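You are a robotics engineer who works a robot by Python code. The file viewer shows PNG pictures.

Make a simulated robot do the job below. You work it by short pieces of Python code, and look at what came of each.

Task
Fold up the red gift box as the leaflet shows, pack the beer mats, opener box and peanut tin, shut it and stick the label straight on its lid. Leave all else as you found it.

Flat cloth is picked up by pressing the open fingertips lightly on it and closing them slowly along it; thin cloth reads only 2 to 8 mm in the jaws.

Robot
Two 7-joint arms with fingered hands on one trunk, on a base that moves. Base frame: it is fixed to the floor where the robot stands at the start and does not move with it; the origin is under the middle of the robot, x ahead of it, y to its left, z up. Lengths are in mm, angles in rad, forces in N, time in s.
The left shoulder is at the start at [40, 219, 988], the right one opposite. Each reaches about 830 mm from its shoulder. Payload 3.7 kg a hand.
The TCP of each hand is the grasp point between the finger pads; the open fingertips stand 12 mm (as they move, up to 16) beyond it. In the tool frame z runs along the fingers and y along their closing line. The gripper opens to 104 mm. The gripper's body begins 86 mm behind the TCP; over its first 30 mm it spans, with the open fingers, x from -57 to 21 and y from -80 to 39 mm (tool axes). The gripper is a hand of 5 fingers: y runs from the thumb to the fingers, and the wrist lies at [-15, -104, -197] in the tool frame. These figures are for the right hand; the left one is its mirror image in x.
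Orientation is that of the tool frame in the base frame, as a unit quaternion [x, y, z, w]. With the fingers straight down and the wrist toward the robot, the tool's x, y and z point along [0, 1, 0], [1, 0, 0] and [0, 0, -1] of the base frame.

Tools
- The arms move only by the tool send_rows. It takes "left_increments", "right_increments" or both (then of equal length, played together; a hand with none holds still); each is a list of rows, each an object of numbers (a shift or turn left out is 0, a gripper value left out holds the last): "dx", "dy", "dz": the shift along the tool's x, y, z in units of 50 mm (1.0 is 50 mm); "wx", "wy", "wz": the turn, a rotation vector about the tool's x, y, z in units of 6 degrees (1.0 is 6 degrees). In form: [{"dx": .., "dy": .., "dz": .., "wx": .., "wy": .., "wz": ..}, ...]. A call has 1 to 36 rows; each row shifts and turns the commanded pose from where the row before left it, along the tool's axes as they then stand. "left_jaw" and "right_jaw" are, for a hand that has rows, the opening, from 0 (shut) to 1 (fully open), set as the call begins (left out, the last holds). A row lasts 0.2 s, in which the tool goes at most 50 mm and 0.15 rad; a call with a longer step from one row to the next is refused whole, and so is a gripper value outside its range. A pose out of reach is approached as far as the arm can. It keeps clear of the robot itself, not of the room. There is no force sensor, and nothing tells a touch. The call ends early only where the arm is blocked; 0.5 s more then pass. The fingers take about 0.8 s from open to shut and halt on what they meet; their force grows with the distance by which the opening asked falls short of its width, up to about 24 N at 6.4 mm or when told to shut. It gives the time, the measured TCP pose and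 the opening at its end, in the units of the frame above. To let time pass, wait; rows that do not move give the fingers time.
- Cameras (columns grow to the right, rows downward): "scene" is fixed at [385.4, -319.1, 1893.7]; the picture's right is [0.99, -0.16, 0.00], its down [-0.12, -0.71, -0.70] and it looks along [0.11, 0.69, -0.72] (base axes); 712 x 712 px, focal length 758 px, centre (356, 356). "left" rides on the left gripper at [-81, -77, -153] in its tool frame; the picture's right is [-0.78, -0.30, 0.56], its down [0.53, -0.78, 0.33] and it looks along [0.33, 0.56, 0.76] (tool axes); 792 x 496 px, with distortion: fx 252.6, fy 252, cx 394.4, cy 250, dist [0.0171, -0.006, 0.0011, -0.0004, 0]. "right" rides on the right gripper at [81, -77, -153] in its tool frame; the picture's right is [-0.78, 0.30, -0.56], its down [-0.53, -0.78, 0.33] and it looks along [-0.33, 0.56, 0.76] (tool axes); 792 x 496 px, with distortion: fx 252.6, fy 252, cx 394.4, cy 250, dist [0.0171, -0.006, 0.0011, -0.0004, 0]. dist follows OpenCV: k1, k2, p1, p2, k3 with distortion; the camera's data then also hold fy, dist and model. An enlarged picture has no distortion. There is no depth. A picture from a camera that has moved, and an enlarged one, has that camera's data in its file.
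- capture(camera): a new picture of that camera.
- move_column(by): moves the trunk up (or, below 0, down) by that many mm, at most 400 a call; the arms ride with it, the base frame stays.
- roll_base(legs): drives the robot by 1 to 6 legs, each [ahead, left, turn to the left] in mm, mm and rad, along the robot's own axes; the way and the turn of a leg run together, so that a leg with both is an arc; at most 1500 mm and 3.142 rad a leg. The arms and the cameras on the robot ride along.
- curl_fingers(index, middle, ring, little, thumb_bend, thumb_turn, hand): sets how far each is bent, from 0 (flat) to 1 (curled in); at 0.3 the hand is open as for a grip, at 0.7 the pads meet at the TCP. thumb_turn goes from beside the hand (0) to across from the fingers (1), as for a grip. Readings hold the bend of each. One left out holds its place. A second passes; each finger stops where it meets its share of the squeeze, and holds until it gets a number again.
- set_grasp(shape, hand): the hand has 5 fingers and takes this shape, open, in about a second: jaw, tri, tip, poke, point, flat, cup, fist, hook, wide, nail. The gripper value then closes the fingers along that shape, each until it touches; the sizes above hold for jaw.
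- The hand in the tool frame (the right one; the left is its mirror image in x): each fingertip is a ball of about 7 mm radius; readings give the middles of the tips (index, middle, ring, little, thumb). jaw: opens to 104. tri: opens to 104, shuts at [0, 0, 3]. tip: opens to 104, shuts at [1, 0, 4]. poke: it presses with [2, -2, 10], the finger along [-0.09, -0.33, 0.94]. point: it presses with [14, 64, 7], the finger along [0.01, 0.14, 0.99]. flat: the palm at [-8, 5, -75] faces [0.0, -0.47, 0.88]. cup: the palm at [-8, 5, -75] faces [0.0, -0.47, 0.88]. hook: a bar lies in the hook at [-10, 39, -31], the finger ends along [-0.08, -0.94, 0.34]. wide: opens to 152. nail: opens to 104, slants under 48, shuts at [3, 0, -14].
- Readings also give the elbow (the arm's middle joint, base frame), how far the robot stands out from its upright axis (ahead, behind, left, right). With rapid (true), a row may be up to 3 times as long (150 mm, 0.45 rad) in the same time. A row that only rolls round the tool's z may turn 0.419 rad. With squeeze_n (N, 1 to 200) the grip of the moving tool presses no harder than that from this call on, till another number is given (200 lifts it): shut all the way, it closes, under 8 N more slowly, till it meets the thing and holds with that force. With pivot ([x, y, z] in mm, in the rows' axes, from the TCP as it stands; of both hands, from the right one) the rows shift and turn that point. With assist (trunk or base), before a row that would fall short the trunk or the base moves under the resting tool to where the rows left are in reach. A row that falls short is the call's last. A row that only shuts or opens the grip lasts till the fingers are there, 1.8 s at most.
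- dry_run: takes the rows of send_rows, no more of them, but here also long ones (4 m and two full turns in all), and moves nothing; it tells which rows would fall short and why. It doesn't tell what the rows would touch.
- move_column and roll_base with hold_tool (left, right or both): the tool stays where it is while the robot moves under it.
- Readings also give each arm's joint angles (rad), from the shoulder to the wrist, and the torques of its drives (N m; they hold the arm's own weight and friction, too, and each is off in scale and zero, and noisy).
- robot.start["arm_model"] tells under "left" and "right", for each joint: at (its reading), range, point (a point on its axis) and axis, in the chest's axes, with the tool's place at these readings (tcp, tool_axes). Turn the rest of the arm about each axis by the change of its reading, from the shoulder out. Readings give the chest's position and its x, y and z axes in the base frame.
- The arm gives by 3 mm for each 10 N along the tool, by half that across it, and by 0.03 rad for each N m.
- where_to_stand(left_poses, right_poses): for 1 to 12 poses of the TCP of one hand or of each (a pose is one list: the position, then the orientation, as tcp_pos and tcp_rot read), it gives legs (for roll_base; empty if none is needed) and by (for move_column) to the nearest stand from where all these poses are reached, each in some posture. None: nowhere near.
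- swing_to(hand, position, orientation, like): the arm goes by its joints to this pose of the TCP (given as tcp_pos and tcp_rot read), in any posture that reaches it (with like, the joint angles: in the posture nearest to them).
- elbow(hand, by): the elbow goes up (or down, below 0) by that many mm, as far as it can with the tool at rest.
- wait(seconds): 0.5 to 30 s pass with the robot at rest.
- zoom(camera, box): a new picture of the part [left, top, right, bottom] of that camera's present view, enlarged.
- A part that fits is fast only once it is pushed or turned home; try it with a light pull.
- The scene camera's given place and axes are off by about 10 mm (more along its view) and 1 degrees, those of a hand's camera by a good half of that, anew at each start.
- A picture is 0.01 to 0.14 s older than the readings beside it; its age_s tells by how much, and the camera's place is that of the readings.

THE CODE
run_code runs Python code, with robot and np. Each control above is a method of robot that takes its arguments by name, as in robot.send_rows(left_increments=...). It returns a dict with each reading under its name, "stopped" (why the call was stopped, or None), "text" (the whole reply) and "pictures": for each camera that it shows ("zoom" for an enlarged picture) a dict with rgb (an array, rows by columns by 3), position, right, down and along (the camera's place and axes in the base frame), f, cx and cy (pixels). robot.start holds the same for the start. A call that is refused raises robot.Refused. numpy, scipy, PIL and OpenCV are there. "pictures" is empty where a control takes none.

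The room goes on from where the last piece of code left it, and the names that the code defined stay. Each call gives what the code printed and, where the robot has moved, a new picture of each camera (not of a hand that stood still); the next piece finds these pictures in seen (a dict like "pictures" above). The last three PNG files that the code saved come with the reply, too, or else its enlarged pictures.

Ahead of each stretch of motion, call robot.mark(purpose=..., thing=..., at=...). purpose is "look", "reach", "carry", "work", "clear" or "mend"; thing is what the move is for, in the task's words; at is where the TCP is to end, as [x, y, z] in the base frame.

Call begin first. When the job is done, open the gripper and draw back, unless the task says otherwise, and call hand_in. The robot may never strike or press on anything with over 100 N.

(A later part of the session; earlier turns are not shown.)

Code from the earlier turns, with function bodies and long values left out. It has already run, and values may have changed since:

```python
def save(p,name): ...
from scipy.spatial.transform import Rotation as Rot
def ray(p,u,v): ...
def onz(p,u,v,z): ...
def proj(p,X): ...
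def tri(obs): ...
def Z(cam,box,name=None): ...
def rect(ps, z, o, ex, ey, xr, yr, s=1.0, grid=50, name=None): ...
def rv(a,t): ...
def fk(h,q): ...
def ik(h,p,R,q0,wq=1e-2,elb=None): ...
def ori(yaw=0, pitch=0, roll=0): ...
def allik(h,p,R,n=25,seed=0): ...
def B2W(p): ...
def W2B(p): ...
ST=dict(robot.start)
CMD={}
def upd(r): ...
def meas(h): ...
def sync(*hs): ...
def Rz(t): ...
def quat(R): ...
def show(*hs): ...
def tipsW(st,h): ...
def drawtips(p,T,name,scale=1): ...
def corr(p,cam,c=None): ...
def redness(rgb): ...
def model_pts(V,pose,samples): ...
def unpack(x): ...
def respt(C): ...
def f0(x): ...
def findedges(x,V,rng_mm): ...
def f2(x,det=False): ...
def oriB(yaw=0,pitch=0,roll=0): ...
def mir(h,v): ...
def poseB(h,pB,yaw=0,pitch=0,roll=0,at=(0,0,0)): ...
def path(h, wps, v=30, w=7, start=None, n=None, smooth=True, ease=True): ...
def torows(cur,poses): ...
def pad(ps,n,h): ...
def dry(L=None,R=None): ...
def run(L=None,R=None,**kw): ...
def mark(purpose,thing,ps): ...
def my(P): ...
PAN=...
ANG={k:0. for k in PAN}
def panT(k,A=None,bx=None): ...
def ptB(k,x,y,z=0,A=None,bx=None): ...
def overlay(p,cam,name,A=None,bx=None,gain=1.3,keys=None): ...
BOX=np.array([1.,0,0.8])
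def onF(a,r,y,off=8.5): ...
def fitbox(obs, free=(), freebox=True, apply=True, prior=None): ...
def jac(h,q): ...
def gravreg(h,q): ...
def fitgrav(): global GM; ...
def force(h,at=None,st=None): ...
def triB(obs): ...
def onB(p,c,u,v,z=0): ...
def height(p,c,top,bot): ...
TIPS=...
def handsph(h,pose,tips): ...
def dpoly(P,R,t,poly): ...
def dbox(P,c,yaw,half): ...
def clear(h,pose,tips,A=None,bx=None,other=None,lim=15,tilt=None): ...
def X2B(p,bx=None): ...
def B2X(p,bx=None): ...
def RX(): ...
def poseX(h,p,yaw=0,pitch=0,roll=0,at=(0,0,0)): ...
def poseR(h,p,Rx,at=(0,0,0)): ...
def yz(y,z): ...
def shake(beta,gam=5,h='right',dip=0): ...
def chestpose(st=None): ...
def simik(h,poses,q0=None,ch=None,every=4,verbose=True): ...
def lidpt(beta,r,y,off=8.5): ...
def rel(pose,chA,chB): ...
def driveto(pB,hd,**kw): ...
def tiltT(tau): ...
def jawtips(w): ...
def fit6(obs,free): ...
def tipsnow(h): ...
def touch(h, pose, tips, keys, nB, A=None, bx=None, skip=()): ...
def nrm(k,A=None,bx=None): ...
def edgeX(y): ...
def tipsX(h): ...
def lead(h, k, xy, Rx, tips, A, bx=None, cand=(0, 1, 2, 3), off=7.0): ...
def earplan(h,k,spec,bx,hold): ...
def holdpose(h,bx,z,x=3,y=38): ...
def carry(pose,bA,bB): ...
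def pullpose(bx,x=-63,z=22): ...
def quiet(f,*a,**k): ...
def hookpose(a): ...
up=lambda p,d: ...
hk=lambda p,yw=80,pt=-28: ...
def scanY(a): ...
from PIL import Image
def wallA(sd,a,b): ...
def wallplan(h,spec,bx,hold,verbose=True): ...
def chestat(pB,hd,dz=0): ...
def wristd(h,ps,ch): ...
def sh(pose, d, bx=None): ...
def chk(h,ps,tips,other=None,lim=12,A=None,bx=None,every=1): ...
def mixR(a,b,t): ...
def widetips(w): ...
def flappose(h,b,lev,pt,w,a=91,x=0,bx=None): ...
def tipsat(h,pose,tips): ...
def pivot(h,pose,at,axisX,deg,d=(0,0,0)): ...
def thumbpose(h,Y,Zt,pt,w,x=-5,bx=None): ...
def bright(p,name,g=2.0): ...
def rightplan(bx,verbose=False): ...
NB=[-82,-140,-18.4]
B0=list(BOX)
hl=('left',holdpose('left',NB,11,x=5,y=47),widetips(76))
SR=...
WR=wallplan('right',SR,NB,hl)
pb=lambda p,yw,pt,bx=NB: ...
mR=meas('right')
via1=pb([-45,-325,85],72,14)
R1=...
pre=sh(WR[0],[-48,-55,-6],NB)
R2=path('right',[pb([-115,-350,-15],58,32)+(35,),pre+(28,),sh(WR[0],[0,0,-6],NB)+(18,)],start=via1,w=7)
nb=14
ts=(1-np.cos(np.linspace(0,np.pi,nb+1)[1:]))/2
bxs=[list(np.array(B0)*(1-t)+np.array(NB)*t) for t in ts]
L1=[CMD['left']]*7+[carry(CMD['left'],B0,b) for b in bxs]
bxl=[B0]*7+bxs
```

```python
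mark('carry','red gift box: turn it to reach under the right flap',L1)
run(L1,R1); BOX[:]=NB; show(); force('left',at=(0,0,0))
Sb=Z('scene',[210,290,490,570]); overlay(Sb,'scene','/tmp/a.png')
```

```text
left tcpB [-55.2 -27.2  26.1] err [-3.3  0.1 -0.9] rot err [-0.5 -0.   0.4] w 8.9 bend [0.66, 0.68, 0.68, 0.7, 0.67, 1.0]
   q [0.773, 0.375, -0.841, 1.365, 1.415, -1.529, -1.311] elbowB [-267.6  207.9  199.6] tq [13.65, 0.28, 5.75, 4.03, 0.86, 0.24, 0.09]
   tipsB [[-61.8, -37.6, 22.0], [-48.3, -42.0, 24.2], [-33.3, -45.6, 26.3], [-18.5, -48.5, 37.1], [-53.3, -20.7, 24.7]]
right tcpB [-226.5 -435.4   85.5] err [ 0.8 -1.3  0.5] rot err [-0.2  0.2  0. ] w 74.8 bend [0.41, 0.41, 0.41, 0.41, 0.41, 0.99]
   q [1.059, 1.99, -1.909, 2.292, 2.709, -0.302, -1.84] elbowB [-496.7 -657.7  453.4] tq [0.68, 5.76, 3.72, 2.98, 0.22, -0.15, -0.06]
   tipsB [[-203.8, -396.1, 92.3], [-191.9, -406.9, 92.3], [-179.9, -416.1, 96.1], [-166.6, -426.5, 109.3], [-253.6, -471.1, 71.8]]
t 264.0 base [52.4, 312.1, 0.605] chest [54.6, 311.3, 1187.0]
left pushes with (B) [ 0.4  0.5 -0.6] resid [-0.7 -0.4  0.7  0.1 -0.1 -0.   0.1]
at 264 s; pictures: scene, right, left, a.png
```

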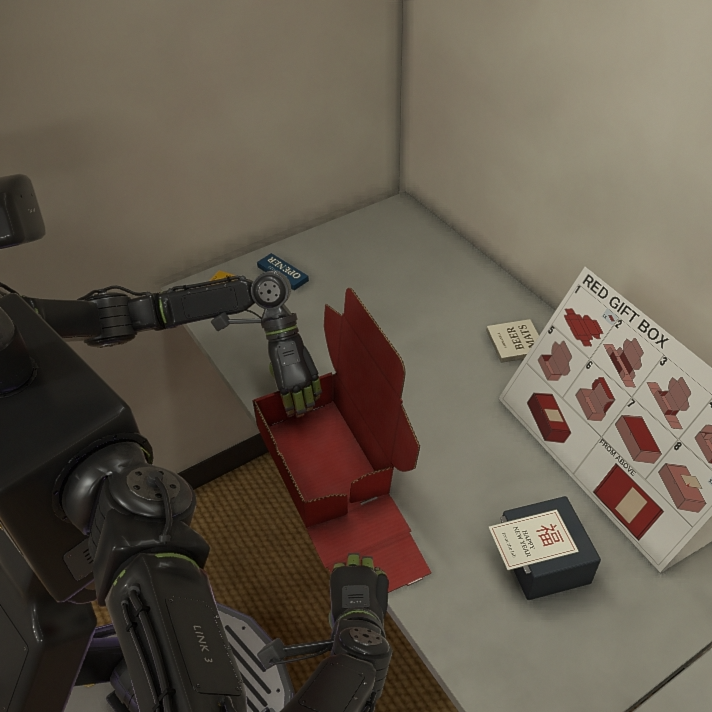

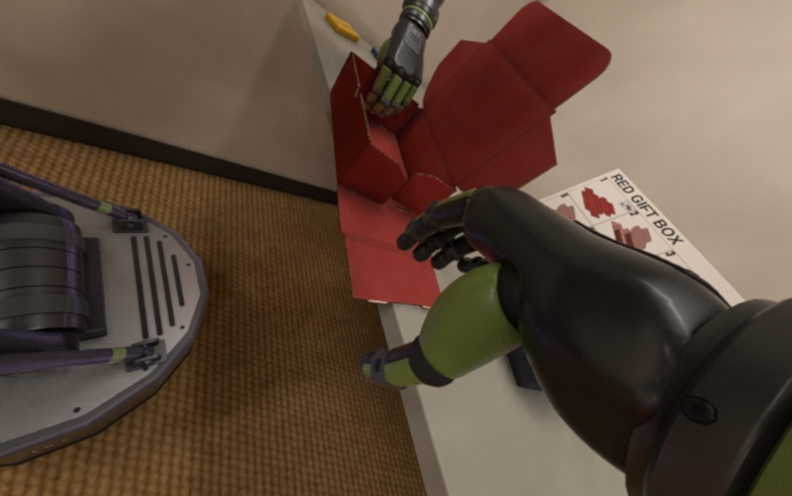

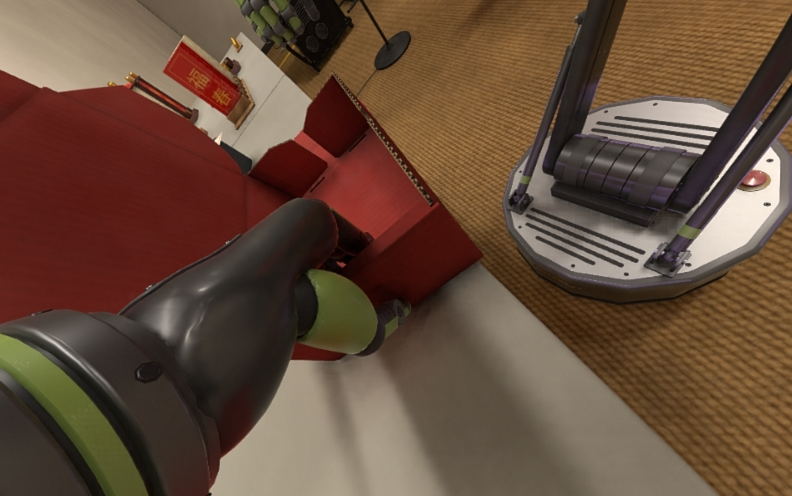

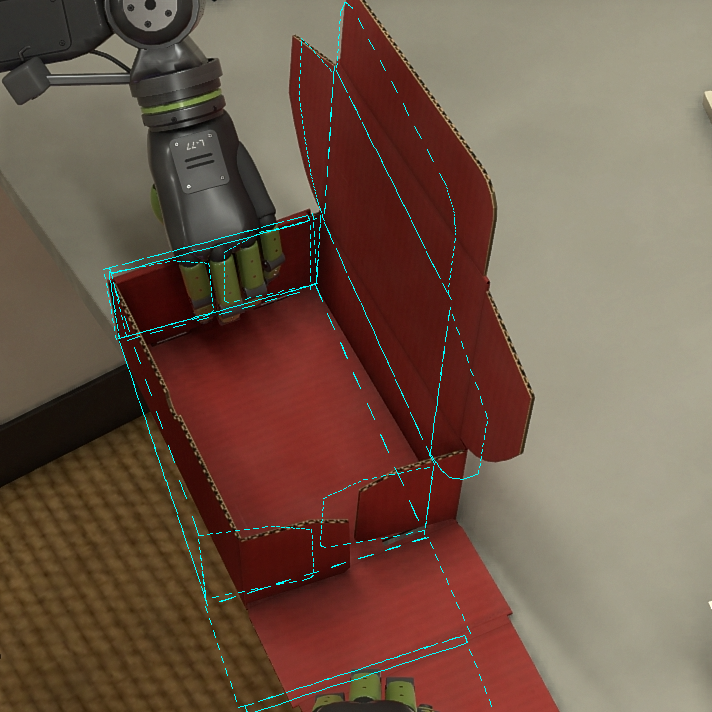

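```python
fitbox([(Sb,'scene','F',(-153,-116.5),(238,538)),(Sb,'scene','eFR',(-135.4,-188.4),(349,521)),(Sb,'scene','eBR',(135.2,-188.4),(359,489)),(Sb,'scene','dR',(272,-176.2),(534,396)),(Sb,'scene','dL',(272,176.2),(295,35)),(Sb,'scene','sR',(77.7,-197),(511,615)),(Sb,'scene','sL',(-77.7,197),(106,269)),(seen['right'],'right','iR',(-70.5,-277.6),(353,298))],free=['B','F','eFR','eBR'])
print(tipsX('left').round(1))
for y in(-120,-200,-277): c=X2B([-72,y,0]); print(y,'overhang',edgeX(c[1])-c[0])
```

```text
box [ -71.1 -147.   -13. ] {'B': np.float64(84.2), 'F': np.float64(89.8), 'eFR': np.float64(82.6), 'eBR': np.float64(95.0)} res [ 0.3 -0.9 -0.9  0.3  0.4 -0.2 -1.1 -0.4  0.7 -0.2  0.6 -2.2  3.   8.4 -1.1 -4. ]
[[-15.5 108.7  22. ]
 [ -1.3 107.4  24.2]
 [ 14.1 107.3  26.3]
 [ 29.2 107.7  37.1]
 [-10.9 127.   24.7]]
-120 overhang 34.35761989981407
-200 overhang 46.06025011026219
-277 overhang 57.32403168781849
at 264 s; pictures: none, as the robot has not moved
```

```python
obs=[(Sb,'scene','F',(-153,-116.5),(238,538)),(Sb,'scene','eFR',(-135.4,-188.4),(349,521)),(Sb,'scene','eBR',(135.2,-188.4),(359,489)),(Sb,'scene','dR',(272,-176.2),(534,396)),(Sb,'scene','dL',(272,176.2),(295,35)),(Sb,'scene','sR',(77.7,-197),(511,615)),(Sb,'scene','sL',(-77.7,197),(106,269)),(seen['right'],'right','iR',(-70.5,-277.6),(353,298)),(seen['right'],'right','dR',(272,-176.2),(556,163)),(seen['left'],'left','F',(-153,-116.5),(333,73)),(seen['left'],'left','sL',(-77.7,119.5),(482,257))]
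A,R,t=fit6(obs,['B','F','eFR','eBR','sR']); print(t,[ (R@ptB('base',x,y,A=A)+t).round(1) for x,y in PAN['base'][3]],(R@ptB('iR',-70.5,-277.6,A=A)+t).round(1))
overlay(seen['right'],'right','/tmp/a.png'); 
```

```text
[-0.8 -0.6 -1.3  0.4  1.  -0.4  0.9  0.8 -1.2 -2.   0.3 -2.7  1.8  5.6 -3.  -2.5 -2.4  0.6 -3.3 -1.1 -2.3 -0.3  0.  -0.1 -0.1 -0.  -0.1] {'B': np.float64(84.8), 'F': np.float64(87.3), 'eFR': np.float64(80.7), 'eBR': np.float64(94.7), 'sR': np.float64(-1.7)} [1.3 0.6 0.7]
[-1.4  3.9  3.1] [array([-170.3, -244.6,    0.2]), array([-119.6,  -11.1,    4.8]), array([ 28.9, -43.3,   2.7]), array([ -21.7, -276.8,   -2. ])] [-198.5 -400.1   -7.7]
at 264 s; pictures: a.png
```

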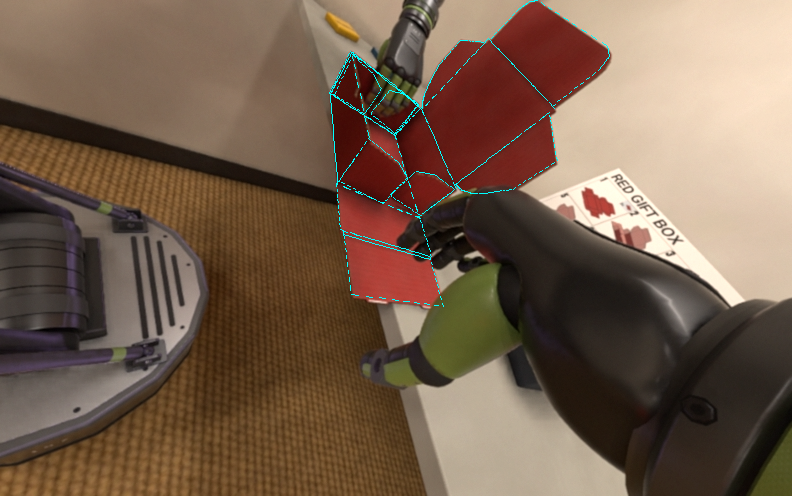

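```python
Zr=Z('right',[330,260,490,460],'/tmp/a.png'); Zs=Z('scene',[300,500,460,660],'/tmp/b.png')
```

```text
at 264 s; pictures: a.png, b.png
```

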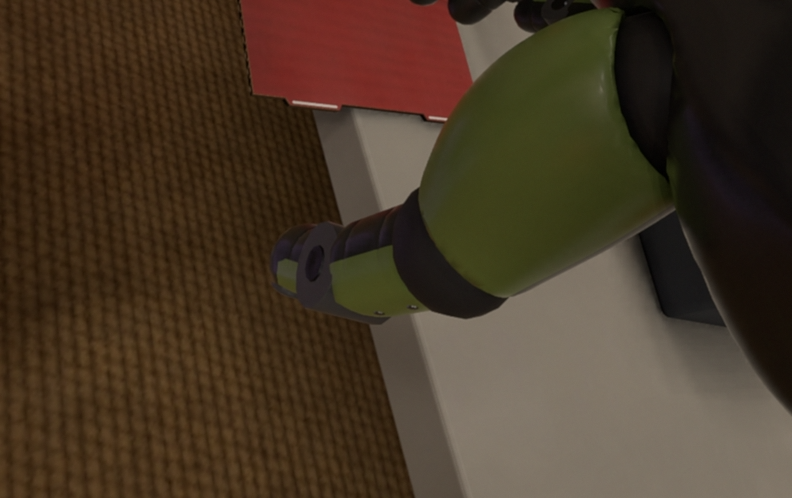

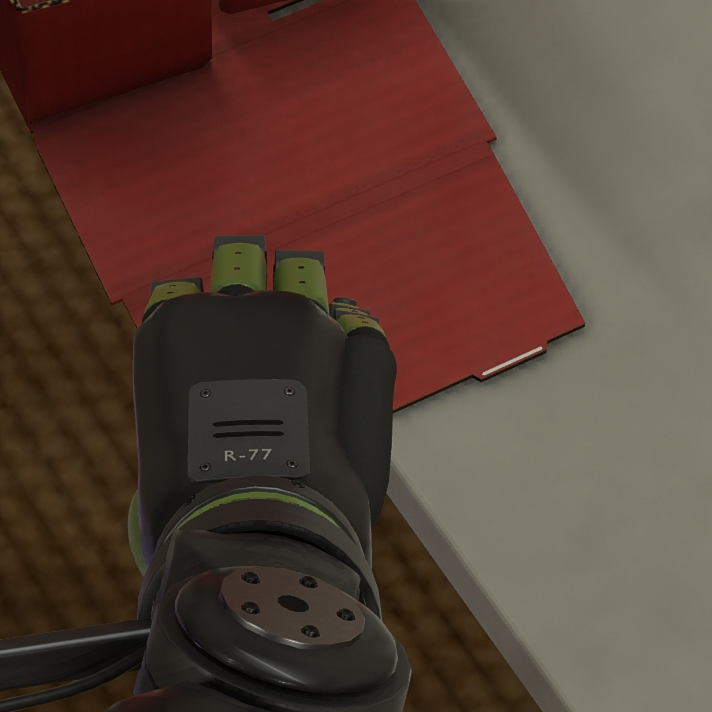

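```python
p=pivot('left',CMD['left'],(0,0,0),(0,0,1),-5,(0,0,-2.5))
L=path('left',[p],n=4); mark('carry','red gift box: turn it to reach under the right flap',L)
run(L); force('left',at=(0,0,0))
b=np.array(BOX); c=X2B([-7,116.5,0])[:2]; BOX[:]=[*(c+Rz(np.radians(-5))[:2,:2]@(b[:2]-c)),b[2]-5]
Sb=Z('scene',[210,290,490,570]); overlay(Sb,'scene','/tmp/a.png')
```

```text
left pushes with (B) [ 0.4  0.1 -2. ] resid [-0.2 -0.8  0.5  0.  -0.2 -0.   0.1]
at 265 s; pictures: scene, left, a.png
```

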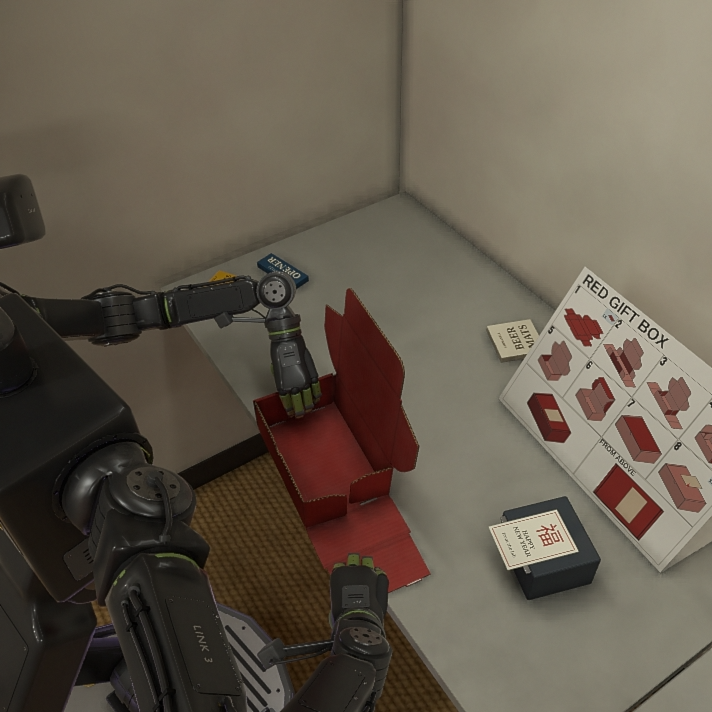

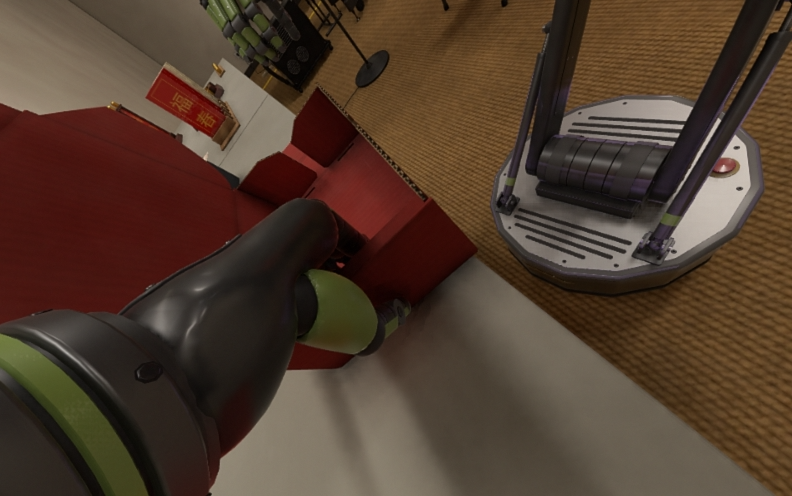

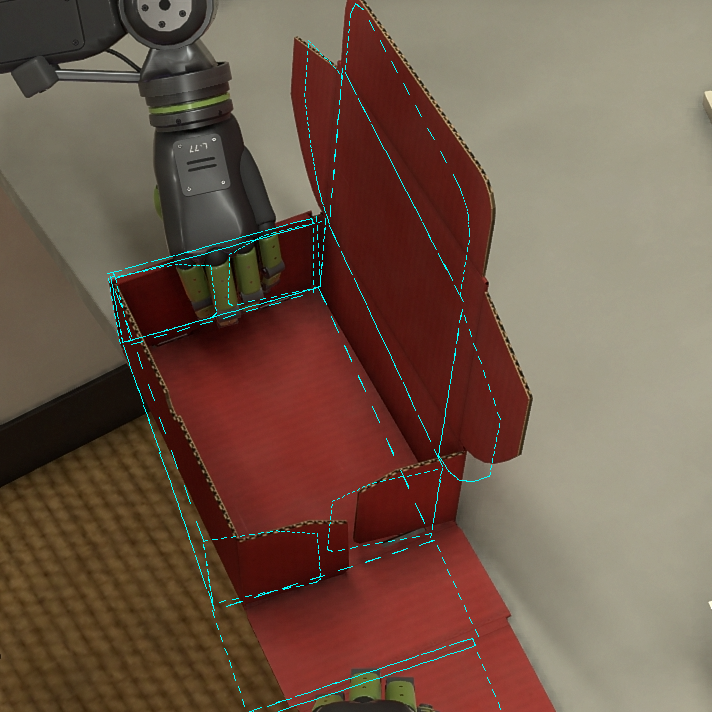

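```python
fitbox([(Sb,'scene','F',(-153,-116.5),(237,538)),(Sb,'scene','eFR',(-135.4,-188.4),(347,521)),(Sb,'scene','eBR',(135.2,-188.4),(358,489)),(Sb,'scene','dR',(272,-176.2),(532,397)),(Sb,'scene','dL',(272,176.2),(296,36)),(Sb,'scene','sR',(77.7,-197),(510,616)),(Sb,'scene','sL',(-77.7,197),(107,273))],free=['B','F','eFR','eBR'])
print(B2X(onB(Zr,'right',352,110)),B2X(onB(Zr,'right',465,496)),B2X(onB(Zs,'scene',394,462)),B2X(onB(Zs,'scene',575,711)))
for y in(-277,-400): c=X2B([-15,y,0]); print(y,edgeX(c[1])-c[0]-15)
holdL=holdpose('left',BOX,11,x=8,y=45); hl=('left',holdL,widetips(76))
W0=poseX('right',[-45,-246,-30],28,52,0,at=TIPS['wide'][1]); print(tipsat('right',W0,TIPS['wide']),clear('right',W0,'wide',lim=25))
SR=[(14,0,-42,254,32,50,widetips(152)),(30,0,-34,252,42,45,widetips(152)),(52,0,-24,250,58,37,widetips(152)),(75,0,-12,252,75,30,widetips(152))]
WR=wallplan('right',SR,BOX,hl)
for w in WR: print(tipsat('right',w,TIPS['wide'])[[0,1,2]].tolist())
pre=sh(W0,[-62,-40,-4])
R2=path('right',[poseX('right',[-140,-345,10],50,28)+(35,),(sh(pre,[-5,-8,35])[0],mixR(CMD['right'][1],pre[1],.85),30),pre+(20,),W0+(18,)],w=7)
chk('right',R2,'wide',lim=20); print(wristd('right',R2,chestpose()).round())
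R3=path('right',[sh(W0,[0,0,20])+(12,)]+WR,start=W0,v=22,w=6); chk('right',R3,'wide',lim=12,A=wallA('R',80,0))
mL=meas('left')
L2=[CMD['left']]*2+path('left',[sh(CMD['left'],[0,0,68])+(30,),sh(holdL,[-4,35,92])+(25,),sh(holdL,[0,0,80])+(25,),sh(holdL,[0,0,5])+(25,),sh(holdL,[0,0,-15])+(8,)],w=5)
chk('left',L2,widetips(76),lim=14)
dry(L2,R2+R3)
```

```text
box [ -71.8 -146.4  -13.4] {'B': np.float64(84.0), 'F': np.float64(90.6), 'eFR': np.float64(83.2), 'eBR': np.float64(94.8)} res [-0.  -1.4 -0.8  0.3 -0.3  0.1 -1.1 -0.2  0.9 -1.  -0.7 -1.9  2.   4.9]
[ -14.6 -282.7    0. ] [   6.4 -424.2    0. ] [  -9.9 -295.5    0. ] [   5.9 -397.8    0. ]
-277 -11.574897399932183
-400 7.287980806861583
[[ -54.3 -231.4  -29.8]
 [ -45.  -246.   -30. ]
 [ -39.8 -260.3  -27.6]
 [ -48.1 -286.9  -19.1]
 [-140.9 -285.2 -159.9]] iR/f1:9 table/tip2:19
14 0 f1 on iR at [ -64. -268.] s=-7 | iR/f1:-1 | hold: base/tip1:-3 table/tip1:-1
30 0 f0 on iR at [ -49. -263.] s=-2 | iR/f0:-2 | hold: base/tip1:-3 table/tip1:-1
52 0 tip0 on iR at [ -26. -249.] s=-1 | iR/tip0:-1 | hold: base/tip1:-3 table/tip1:-1
75 0 tip0 on iR at [ -17. -252.] s=-1 | iR/tip0:-0 | hold: base/tip1:-3 table/tip1:-1
[[-47.1, -234.9, 13.0], [-36.8, -248.8, 12.7], [-30.5, -262.7, 15.3]]
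[[-35.8, -235.6, 56.8], [-23.2, -247.6, 56.4], [-14.5, -260.1, 59.1]]
[[-25.9, -205.3, 95.9], [-10.6, -213.4, 95.4], [1.5, -222.6, 98.3]]
[[-17.6, -161.3, 124.0], [-0.5, -164.6, 123.3], [13.8, -169.6, 126.4]]
   right 12 iR/f1:12
   right 13 iR/f1:9 table/tip2:19
[296. 311. 332. 357. 380. 405. 434. 465. 491. 492. 489. 486. 482. 480.]
   right 12 iR/tip0:11
   left 0 base/tip1:11 eFL/palm:6 eBL/palm:5 sL/palm:2 pL/palm:-3 iL/palm:-3 table/tip1:13
   left 1 base/tip1:11 eFL/palm:6 eBL/palm:5 sL/palm:2 pL/palm:-3 iL/palm:-3 table/tip1:13
   left 7 pL/thumb:12 iL/thumb:12
   left 8 pL/thumb:14 iL/thumb:14
   left 9 iL/thumb:13
   left 10 iL/thumb:13
   left 11 base/tip1:0 iL/thumb:13 table/tip1:2
   left 12 base/thumb:-9 B/palm:13 iL/thumb:13 table/tip1:-8
   left 13 base/tip0:-7 B/palm:13 table/tip1:-15
   left 14 base/tip2:-7 B/palm:13 table/tip1:-16
left 15 every row is in reach
left fingertips at the last pose, as now bent (base frame): [[421.0, 534.0, 775.0], [432.0, 538.0, 778.0], [447.0, 544.0, 780.0], [462.0, 549.0, 791.0], [417.0, 553.0, 778.0]]
right 27 right hand would fall short: row 4, 5, 6, 7, 8, 9, 10, 11, 12, 13, 14 (row 4: joint 2, 3 at its end (1 is at the shoulder); short by 25.0 mm and 0.122 rad; another posture of the arm reaches the last pose; with assist the robot looks for a place from which the rows are in reach)
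right fingertips at the last pose, as now bent (base frame): [[450.0, 319.0, 870.0], [467.0, 319.0, 870.0], [483.0, 318.0, 874.0], [499.0, 312.0, 887.0], [457.0, 240.0, 826.0]]
at 265 s; pictures: scene
```

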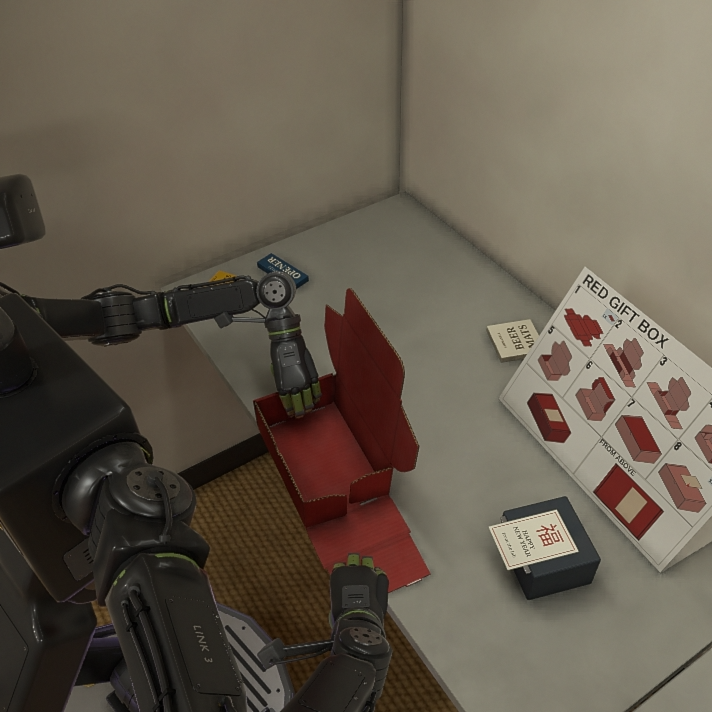

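```python
print(robot.start['arm_model']['right']['range'])
print(ST['right_joint angles'])
simik('right',R2+R3,every=3)
for q0 in ([-0.4,0.2,0.3,1.3,2.1,-1.0,-2.1],[-0.4,0.2,0.0,1.3,0,0.7,0],[-0.2,0.5,-0.8,1.3,0.5,0.7,0]):
    print(q0); q=simik('right',[pre]*3,q0=q0,verbose=False); simik('right',[pre,W0]+R3,q0=q,every=5)
```

```text
[[-1.15192, 2.96706], [-0.40143, 2.56563], [-2.56563, 2.56563], [0.03491, 2.51327], [-2.86234, 2.86234], [-2.00713, 2.00713], [-3.00197, 3.00197]]
[1.059, 1.99, -1.909, 2.292, 2.709, -0.302, -1.84]
   0 [1.24, 2.06, -2.14, 2.28, 2.76, -0.31, -1.98] e0.0 elb [-522. -654.  437.] wr [-327. -569.  234.]
   3 [1.78, 2.54, -2.54, 2.1, 2.41, -0.63, -1.86] e36.0 elb [-648. -569.  334.] wr [-411. -592.  163.]
   6 [1.8, 2.54, -2.54, 2.07, 2.45, -0.62, -1.84] e141.6 elb [-647. -568.  330.] wr [-410. -597.  159.]
   9 [1.86, 2.54, -2.54, 2.03, 2.41, -0.62, -1.74] e195.7 elb [-642. -568.  316.] wr [-401. -606.  153.]
   12 [1.97, 2.54, -2.54, 2.06, 2.23, -0.59, -1.53] e201.2 elb [-631. -567.  291.] wr [-370. -595.  159.]
   15 [1.97, 2.54, -2.54, 2.1, 2.22, -0.56, -1.51] e191.9 elb [-630. -567.  289.] wr [-365. -586.  166.]
   18 [2.01, 2.54, -2.54, 2.11, 2.25, -0.6, -1.57] e126.9 elb [-626. -566.  282.] wr [-356. -583.  169.]
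   21 [2.12, 2.54, -2.54, 2.14, 2.1, -0.73, -1.46] e72.6 elb [-612. -564.  258.] wr [-329. -574.  180.]
   24 [2.34, 2.54, -2.54, 2.16, 1.89, -0.97, -1.26] e48.9 elb [-575. -560.  215.] wr [-281. -564.  206.]
   26 [2.47, 2.54, -2.54, 2.18, 1.82, -1.13, -1.18] e53.3 elb [-548. -557.  194.] wr [-256. -559.  226.]
[-0.4, 0.2, 0.3, 1.3, 2.1, -1.0, -2.1]
   0 [-0.71, -0.17, 0.62, 1.4, 2.37, -1.2, -2.45] e0.0 elb [-621. -331.  156.] wr [-492. -469.  -69.]
   5 [-0.73, -0.08, 0.5, 1.74, 2.22, -0.9, -2.17] e0.0 elb [-623. -357.  157.] wr [-406. -476.   -1.]
   10 [-0.82, 0.44, 0.43, 2.05, 2.0, -0.77, -1.58] e0.0 elb [-602. -517.  197.] wr [-318. -536.  125.]
   14 [-0.64, 0.82, 0.31, 2.09, 1.92, -0.83, -1.28] e0.0 elb [-511. -599.  222.] wr [-227. -532.  188.]
[-0.4, 0.2, 0.0, 1.3, 0, 0.7, 0]
   0 [-0.86, 0.28, 0.01, 1.4, 0.06, 1.01, 0.16] e0.0 elb [-631. -463.  190.] wr [-492. -469.  -69.]
   5 [-0.86, 0.42, 0.03, 1.74, 0.07, 0.65, 0.23] e0.0 elb [-616. -505.  201.] wr [-406. -476.   -1.]
   10 [-1.05, 1.02, 0.16, 2.05, 0.12, 0.41, 0.52] e0.0 elb [-526. -638.  305.] wr [-318. -536.  125.]
   14 [-1.12, 1.46, 0.31, 2.09, 0.07, 0.39, 0.8] e0.0 elb [-408. -670.  374.] wr [-227. -532.  188.]
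[-0.2, 0.5, -0.8, 1.3, 0.5, 0.7, 0]
   0 [-0.78, 0.61, -0.45, 1.4, 0.66, 1.14, -0.23] e0.0 elb [-578. -544.  202.] wr [-492. -469.  -69.]
   5 [-0.8, 0.77, -0.34, 1.74, 0.76, 0.81, -0.29] e0.0 elb [-554. -584.  228.] wr [-406. -476.   -1.]
   10 [-1.11, 1.35, -0.01, 2.05, 0.9, 0.59, -0.14] e0.0 elb [-444. -667.  355.] wr [-318. -536.  125.]
   14 [-1.12, 1.46, 0.31, 2.09, 0.07, 0.39, 0.8] e0.0 elb [-408. -670.  374.] wr [-227. -532.  188.]
at 265 s; pictures: none, as the robot has not moved
```

```python
def fkW(h,q,ch=None):
    c,Rc=ch or chestpose(); p,R,pts=fk(h,np.array(q)); return (Rc@p+c,Rc@R),[Rc@x+c for x in pts]
def swingsim(h,q1,tips,n=12,lim=60,q0=None,**kw):
    q0=np.array(ST[h+'_joint angles'] if q0 is None else q0)
    for t in np.linspace(0,1,n+1):
        P,pts=fkW(h,q0*(1-t)+np.array(q1)*t); print('%.2f'%t,'tcp',W2B(P[0]).round(),'elb',W2B(pts[3]).round(),clear(h,P,tips,lim=lim,**kw))
tgt=sh(pre,[-5,-25,15])
q1=simik('right',[tgt]*3,q0=[-0.6,0.3,0.0,1.5,2.3,-0.9,-2.0],verbose=False); print(q1.round(2))
swingsim('right',q1,widetips(76))
simik('right',[pre,W0]+R3,q0=q1,every=4)
```

```text
[-0.8 -0.   0.5  1.4  2.6 -1.1 -2.5]
0.00 tcp [-226. -436.   85.] elb [-493. -660.  453.] 
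0.08 tcp [-203. -409.   78.] elb [-439. -669.  438.] 
0.17 tcp [-182. -367.   71.] elb [-393. -670.  409.] iR/thumb:44
0.25 tcp [-167. -317.   68.] elb [-360. -663.  367.] F/tip0:24 eFR/tip1:18 eBR/tip2:52 sR/thumb:46 pR/thumb:43 iR/thumb:36 table/thumb:45
0.33 tcp [-154. -267.   71.] elb [-343. -648.  318.] base/thumb:59 F/tip0:6 eFR/tip0:14 eBR/tip3:52 sR/thumb:34 pR/thumb:40 iR/thumb:43 table/thumb:38
0.42 tcp [-142. -226.   78.] elb [-343. -628.  267.] base/thumb:36 F/tip0:18 eFR/thumb:-6 eBR/thumb:38 sR/thumb:36 table/thumb:38
0.50 tcp [-128. -201.   85.] elb [-359. -602.  218.] base/thumb:38 F/thumb:23 eFR/thumb:-8 eBR/thumb:33 sR/thumb:45 table/thumb:40
0.58 tcp [-113. -197.   85.] elb [-391. -572.  176.] base/thumb:35 F/thumb:24 eFR/thumb:-8 eBR/thumb:27 sR/thumb:49 iR/wrist:49 table/thumb:37
0.67 tcp [-102. -214.   72.] elb [-435. -538.  146.] base/thumb:19 F/thumb:32 eFR/thumb:-8 eBR/thumb:13 dR/palm:59 sR/thumb:29 pR/wrist:37 iR/wrist:15 table/thumb:21
0.75 tcp [-105. -252.   42.] elb [-487. -501.  130.] base/thumb:-2 F/f0:36 B/tip3:52 lid/tip3:52 eFR/thumb:-4 eBR/tip2:10 dR/tip3:50 sR/thumb:-7 pR/thumb:22 iR/wrist:-13 table/thumb:-10
0.83 tcp [-133. -305.   -2.] elb [-542. -461.  130.] base/tip0:37 F/f0:54 eFR/tip0:15 eBR/tip0:35 sR/thumb:12 pR/thumb:7 iR/palm:-14 table/thumb:7
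0.92 tcp [-195. -365.  -52.] elb [-596. -418.  145.] sR/tip0:19 pR/tip0:14 iR/f0:-10 table/tip2:10
1.00 tcp [-294. -423.  -93.] elb [-643. -373.  175.] 
   0 [-0.77, -0.07, 0.47, 1.4, 2.55, -1.12, -2.56] e0.0 elb [-633. -361.  165.] wr [-492. -469.  -69.]
   4 [-0.75, -0.04, 0.38, 1.65, 2.46, -0.85, -2.42] e0.0 elb [-626. -370.  159.] wr [-417. -457.  -28.]
   8 [-0.9, 0.4, 0.33, 1.96, 2.37, -0.63, -2.01] e0.0 elb [-624. -504.  208.] wr [-361. -523.   79.]
   12 [-0.89, 0.93, 0.29, 2.09, 2.31, -0.53, -1.66] e0.0 elb [-527. -624.  273.] wr [-269. -539.  163.]
   14 [-0.79, 1.12, 0.22, 2.09, 2.31, -0.54, -1.56] e0.0 elb [-474. -648.  296.] wr [-227. -532.  188.]
at 265 s; pictures: none, as the robot has not moved
```

```python
import itertools,time
def okrun(h,ps):
    k=int(np.ceil(len(ps)/36)); sub=ps[k-1::k]
    if len(ps)%k: sub=sub[:35]+[ps[-1]]
    t=robot.dry_run(**{h+'_increments':torows(CMD[h],sub)})['text']; return t.startswith('every row'),t
def mind(h,ps,tips,**kw):
    m=99
    for p in ps:
        s=clear(h,p,tips,lim=60,**kw)
        for a in s.split(): m=min(m,float(a.split(':')[1]))
    return m
def plen(h,ps): 
    P=[CMD[h]]+ps; return sum(np.linalg.norm(b[0]-a[0])+150*Rot.from_matrix(b[1]@a[1].T).magnitude() for a,b in zip(P[:-1],P[1:]))
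cands=[]
for x,y,z,yw,pt in itertools.product([-150,-100,-50],[-340,-280,-220],[30,80],[50,72,95],[15,35,52]):
    v=poseX('right',[x,y,z],yw,pt)
    v2=(sh(pre,[-12,-15,45])[0],mixR(v[1],pre[1],.8))
    ps=path('right',[v,v2,pre],v=40,w=8)
    if mind('right',ps[::2],'wide')<14: continue
    cands.append((plen('right',ps),(x,y,z,yw,pt),ps))
cands.sort(key=lambda a:a[0]); print(len(cands)); t0=time.time(); good=[]
for l,par,ps in cands:
    ok,t=okrun('right',ps+[W0]+R3[1::2])
    if ok: good.append((l,par,ps)); print(round(l),par,'OK')
    if len(good)>=5 or time.time()-t0>150: break
print(time.time()-t0,len(good))
```

```text
156
389 (-100, -280, 30, 50, 15) OK
397 (-150, -280, 30, 50, 15) OK
402 (-100, -280, 80, 50, 15) OK
431 (-50, -280, 30, 50, 15) OK
441 (-50, -280, 80, 50, 15) OK
20.679924726486206 5
at 265 s; pictures: scene
```

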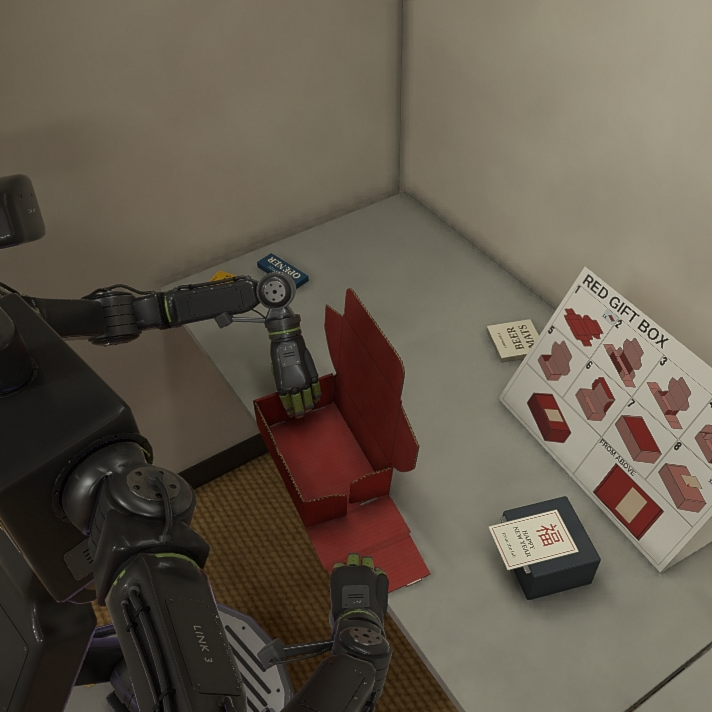

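```python
v=poseX('right',[-110,-280,48],50,15); v2=(sh(pre,[-12,-15,45])[0],mixR(v[1],pre[1],.8))
ps=path('right',[v,v2,pre],v=22,w=5); print(len(ps),okrun('right',ps+[W0])[1][:100]); chk('right',ps,'wide',lim=20)
i=int(np.argmin([np.linalg.norm(p[0]-v[0]) for p in ps]))+2; print(i)
Ra=[CMD['right']]*(len(L2)-i-1)+ps[:i+1]
mark('reach','red gift box: hold the base, right side wall',L2)
run(L2,Ra,left_jaw=0.5,right_jaw=1.0); show(); force('left',at=(0,0,0)); print(tipsX('left').round(1))
Sb=Z('scene',[210,290,490,570]); overlay(Sb,'scene','/tmp/a.png'); bright(Z('scene',[245,365,345,445]),'/tmp/b.png',2)
```

```text
14 every row is in reach
right fingertips at the last pose, as now bent (base frame): [[428.0, 259.0, 7
5
left tcpB [ -56.8 -108.4   11.2] err [-3.2 -3.9 15.2] rot err [-0.6 -0.5 -0.4] w 74.0 bend [0.41, 0.42, 0.41, 0.41, 0.41, 0.98]
   q [0.764, 0.222, -0.922, 1.312, 1.304, -1.391, -1.171] elbowB [-254.5  163.1  190.3] tq [3.95, 2.66, -0.55, -1.61, -2.23, 0.32, -0.29]
   tipsB [[-73.8, -148.5, 7.6], [-56.1, -152.0, 8.4], [-41.5, -159.2, 12.7], [-26.1, -165.1, 25.9], [-46.9, -61.7, 6.9]]
right tcpB [-261.  -398.4   21.5] err [-1.5 -1.8 -0.3] rot err [-0.2 -0.3 -0.2] w 151.4 bend [0.14, 0.16, 0.12, 0.0, 0.0, 1.0]
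   q [1.087, 1.653, -2.574, 2.293, 1.618, 0.796, -0.85] elbowB [-412.7 -666.8  402. ] tq [2.06, 5.65, 1.46, 4.41, -0.53, 0.61, -0.09]
   tipsB [[-204.8, -356.2, 68.1], [-195.6, -369.1, 65.7], [-187.4, -382.6, 71.0], [-190.0, -404.9, 87.0], [-331.7, -442.2, 2.5]]
t 270.7 base [52.4, 312.1, 0.605] chest [51.4, 309.1, 1191.4]
left pushes with (B) [  3.8  -0.9 -27.9] resid [-0.8 -0.1  0.6  0.4 -0.2  0.   0. ]
[[-1.5 -2.5  7.6]
 [16.6 -1.8  8.4]
 [32.4 -5.5 12.7]
 [48.8 -7.6 25.9]
 [ 4.7 88.2  6.9]]
at 271 s; pictures: scene, right, left, a.png, b.png
```

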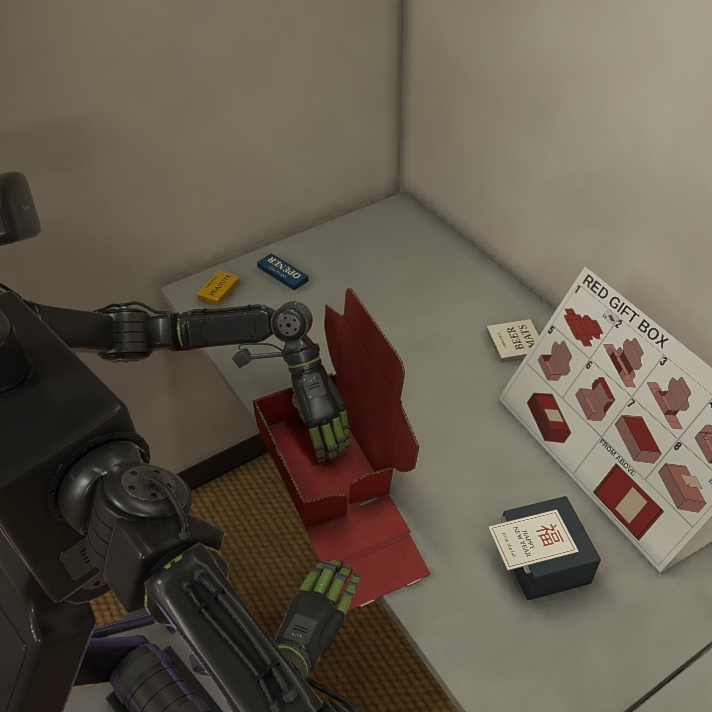

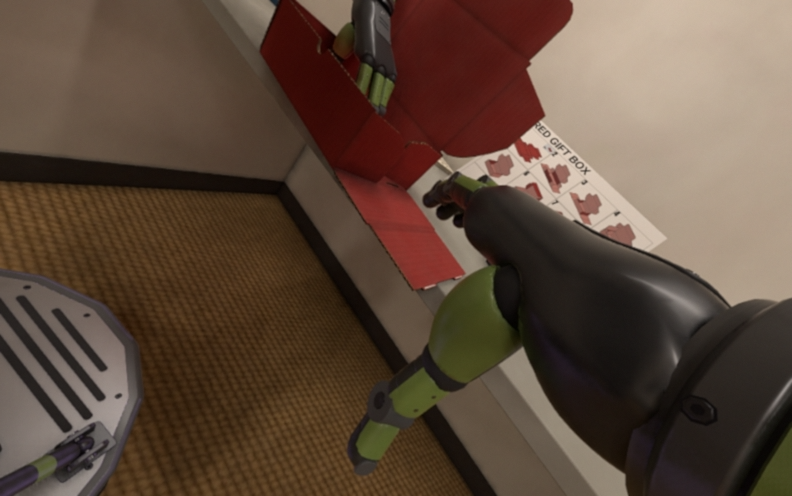

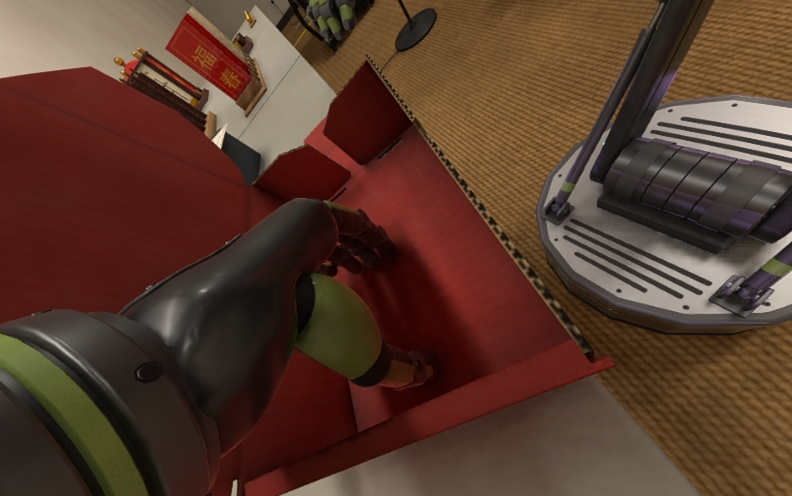

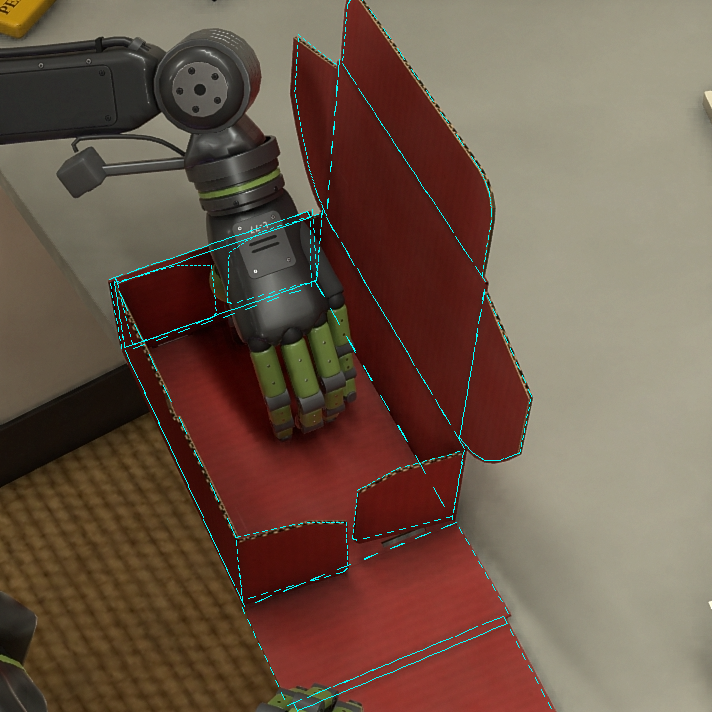

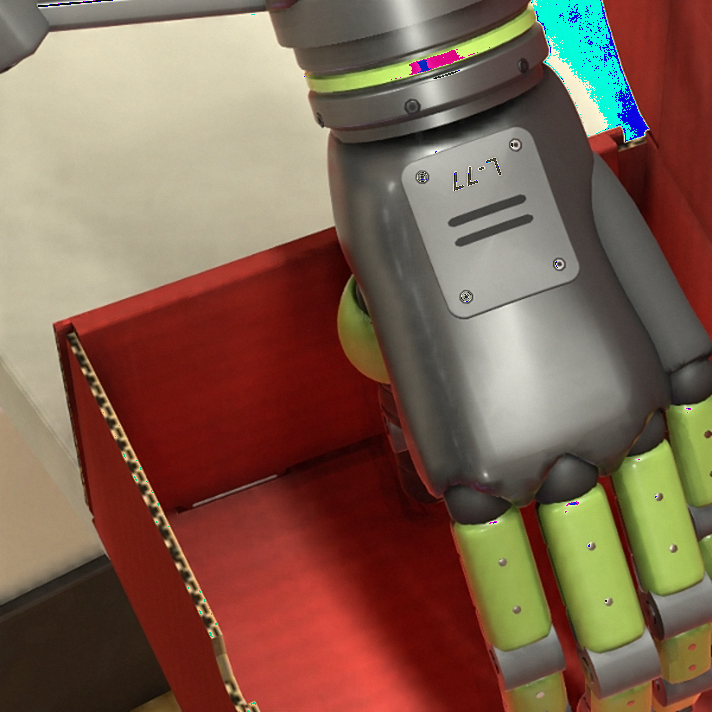

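```python
rest=ps[i+1:]+path('right',[W0+(18,)],start=pre)
print(okrun('right',rest)[1][:400]); print(okrun('right',rest+R3)[1][:400])
simik('right',rest+R3,every=3)
```

```text
every row is in reach
right fingertips at the last pose, as now bent (base frame): [[434.0, 264.0, 752.0], [447.0, 253.0, 751.0], [456.0, 240.0, 755.0], [454.0, 213.0, 761.0], [362.0, 190.0, 621.0]]
every row is in reach
right fingertips at the last pose, as now bent (base frame): [[450.0, 343.0, 905.0], [467.0, 344.0, 904.0], [483.0, 343.0, 908.0], [502.0, 327.0, 921.0], [456.0, 198.0, 823.0]]
   0 [0.89, 1.49, -2.54, 2.21, 1.58, 1.08, -0.81] e0.0 elb [-377. -665.  373.] wr [-424. -500.  135.]
   3 [0.5, 1.11, -2.45, 1.86, 1.6, 1.69, -0.71] e0.0 elb [-339. -624.  267.] wr [-482. -499.   43.]
   6 [0.28, 0.83, -2.29, 1.46, 1.71, 1.92, -0.56] e0.0 elb [-355. -570.  188.] wr [-495. -476.  -52.]
   9 [0.3, 0.79, -2.25, 1.41, 1.75, 1.9, -0.54] e0.0 elb [-348. -560.  181.] wr [-471. -462.  -68.]
   12 [0.39, 0.79, -2.23, 1.45, 1.78, 1.81, -0.55] e0.0 elb [-329. -558.  187.] wr [-430. -447.  -65.]
   15 [0.43, 0.83, -2.24, 1.54, 1.76, 1.8, -0.59] e0.0 elb [-322. -567.  199.] wr [-423. -445.  -49.]
   18 [0.67, 1.12, -2.37, 1.81, 1.59, 1.54, -0.6] e0.0 elb [-316. -622.  280.] wr [-394. -495.   27.]
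   21 [0.98, 1.44, -2.39, 2.0, 1.32, 1.01, -0.45] e0.0 elb [-357. -661.  365.] wr [-341. -531.  102.]
   24 [1.16, 1.6, -2.2, 2.07, 0.82, 0.52, 0.05] e0.0 elb [-393. -669.  395.] wr [-269. -538.  163.]
   26 [1.21, 1.58, -2.09, 2.07, 0.37, 0.41, 0.53] e0.0 elb [-386. -668.  394.] wr [-227. -532.  188.]
at 271 s; pictures: scene
```

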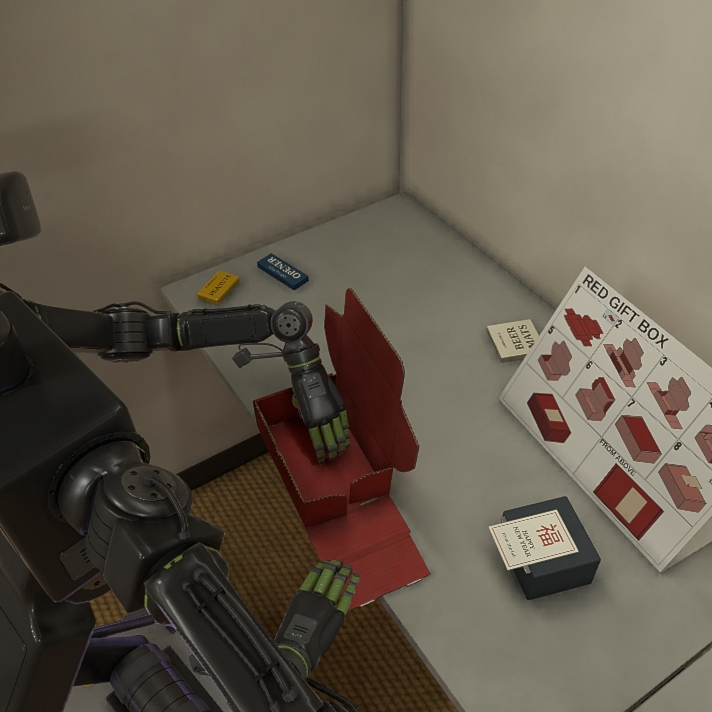

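```python
hl=('left',meas('left'),[mir('left',t) for t in ST['left_fingertips']])
WR2=wallplan('right',[(91,0,-3,258,85,27,widetips(108)),(91,22,0,260,90,25,widetips(108)),(91,45,0,261,90,24,widetips(108))],BOX,hl)
WR3=[thumbpose('right',*a,61) for a in [(141,84,24),(132,66,20),(130,58,12),(130,49,5)]]
WR4=[poseX('right',[-5,-97,38],90,3,0),poseX('right',[-6,-107,30],90,1,0),poseX('right',[-7,-116.5,27],90,0,0)]
allp=path('right',WR2+WR3+WR4,start=R3[-1],v=35,w=8)
print(okrun('right',rest+R3+allp)[1][:400]); simik('right',rest+R3+allp,every=6)
mark('reach','red gift box: right side wall',rest)
run(R=rest); show('right'); print(tipsX('right').round(1))
Sb=Z('scene',[250,440,450,640]); overlay(Sb,'scene','/tmp/a.png')
```

```text
91 0 tip0 on iR at [ -15. -258.] s=-1 | iR/tip0:-0 | hold: base/thumb:-3 table/thumb:-2
91 22 tip1 on iR at [   2. -259.] s=-1 | iR/tip1:-0 | hold: base/thumb:-3 table/thumb:-2
91 45 tip1 on iR at [   4. -261.] s=-1 | iR/tip1:-0 | hold: base/thumb:-3 table/thumb:-2
every row is in reach
right fingertips at the last pose, as now bent (base frame): [[421.0, 466.0, 823.0], [437.0, 471.0, 821.0], [452.0, 476.0, 825.0], [472.0, 474.0, 844.0], [470.0, 306.0, 823.0]]
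   0 [0.89, 1.49, -2.54, 2.21, 1.58, 1.08, -0.81] e0.0 elb [-377. -665.  373.] wr [-424. -500.  135.]
   6 [0.28, 0.83, -2.29, 1.46, 1.71, 1.92, -0.56] e0.0 elb [-355. -570.  188.] wr [-495. -476.  -52.]
   12 [0.39, 0.79, -2.23, 1.45, 1.78, 1.81, -0.55] e0.0 elb [-329. -558.  187.] wr [-430. -447.  -65.]
   18 [0.67, 1.12, -2.37, 1.81, 1.59, 1.54, -0.6] e0.0 elb [-316. -622.  280.] wr [-394. -495.   27.]
   24 [1.16, 1.6, -2.2, 2.07, 0.82, 0.52, 0.05] e0.0 elb [-393. -669.  395.] wr [-269. -538.  163.]
   30 [1.47, 1.3, -2.07, 2.06, -0.45, 0.33, 1.51] e0.0 elb [-295. -642.  388.] wr [-134. -444.  243.]
   35 [1.67, 0.9, -2.39, 2.0, -1.73, 0.24, 2.97] e0.0 elb [-197. -571.  415.] wr [-115. -363.  224.]
right tcpB [-213.6 -375.2 -104.4] err [ 0.1 -0.3 -0.5] rot err [-0.3  0.   0.2] w 151.4 bend [0.14, 0.16, 0.12, 0.0, 0.0, 1.0]
   q [0.187, 0.876, -1.874, 1.459, 1.592, 1.618, -0.572] elbowB [-363.2 -576.1  192.2] tq [2.44, 7.33, 0.7, 3.5, -0.6, 1.03, -0.07]
   tipsB [[-177.4, -359.9, -29.8], [-171.1, -374.5, -31.7], [-169.4, -390.4, -27.4], [-183.9, -412.9, -20.4], [-275.3, -391.3, -161.0]]
t 274.8 base [52.4, 312.1, 0.605] chest [51.2, 309.8, 1189.2]
[[ -53.4 -232.1  -29.8]
 [ -43.9 -244.9  -31.7]
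 [ -38.6 -260.   -27.4]
 [ -47.4 -285.2  -20.4]
 [-141.4 -285.4 -161. ]]
at 275 s; pictures: scene, right, a.png
```

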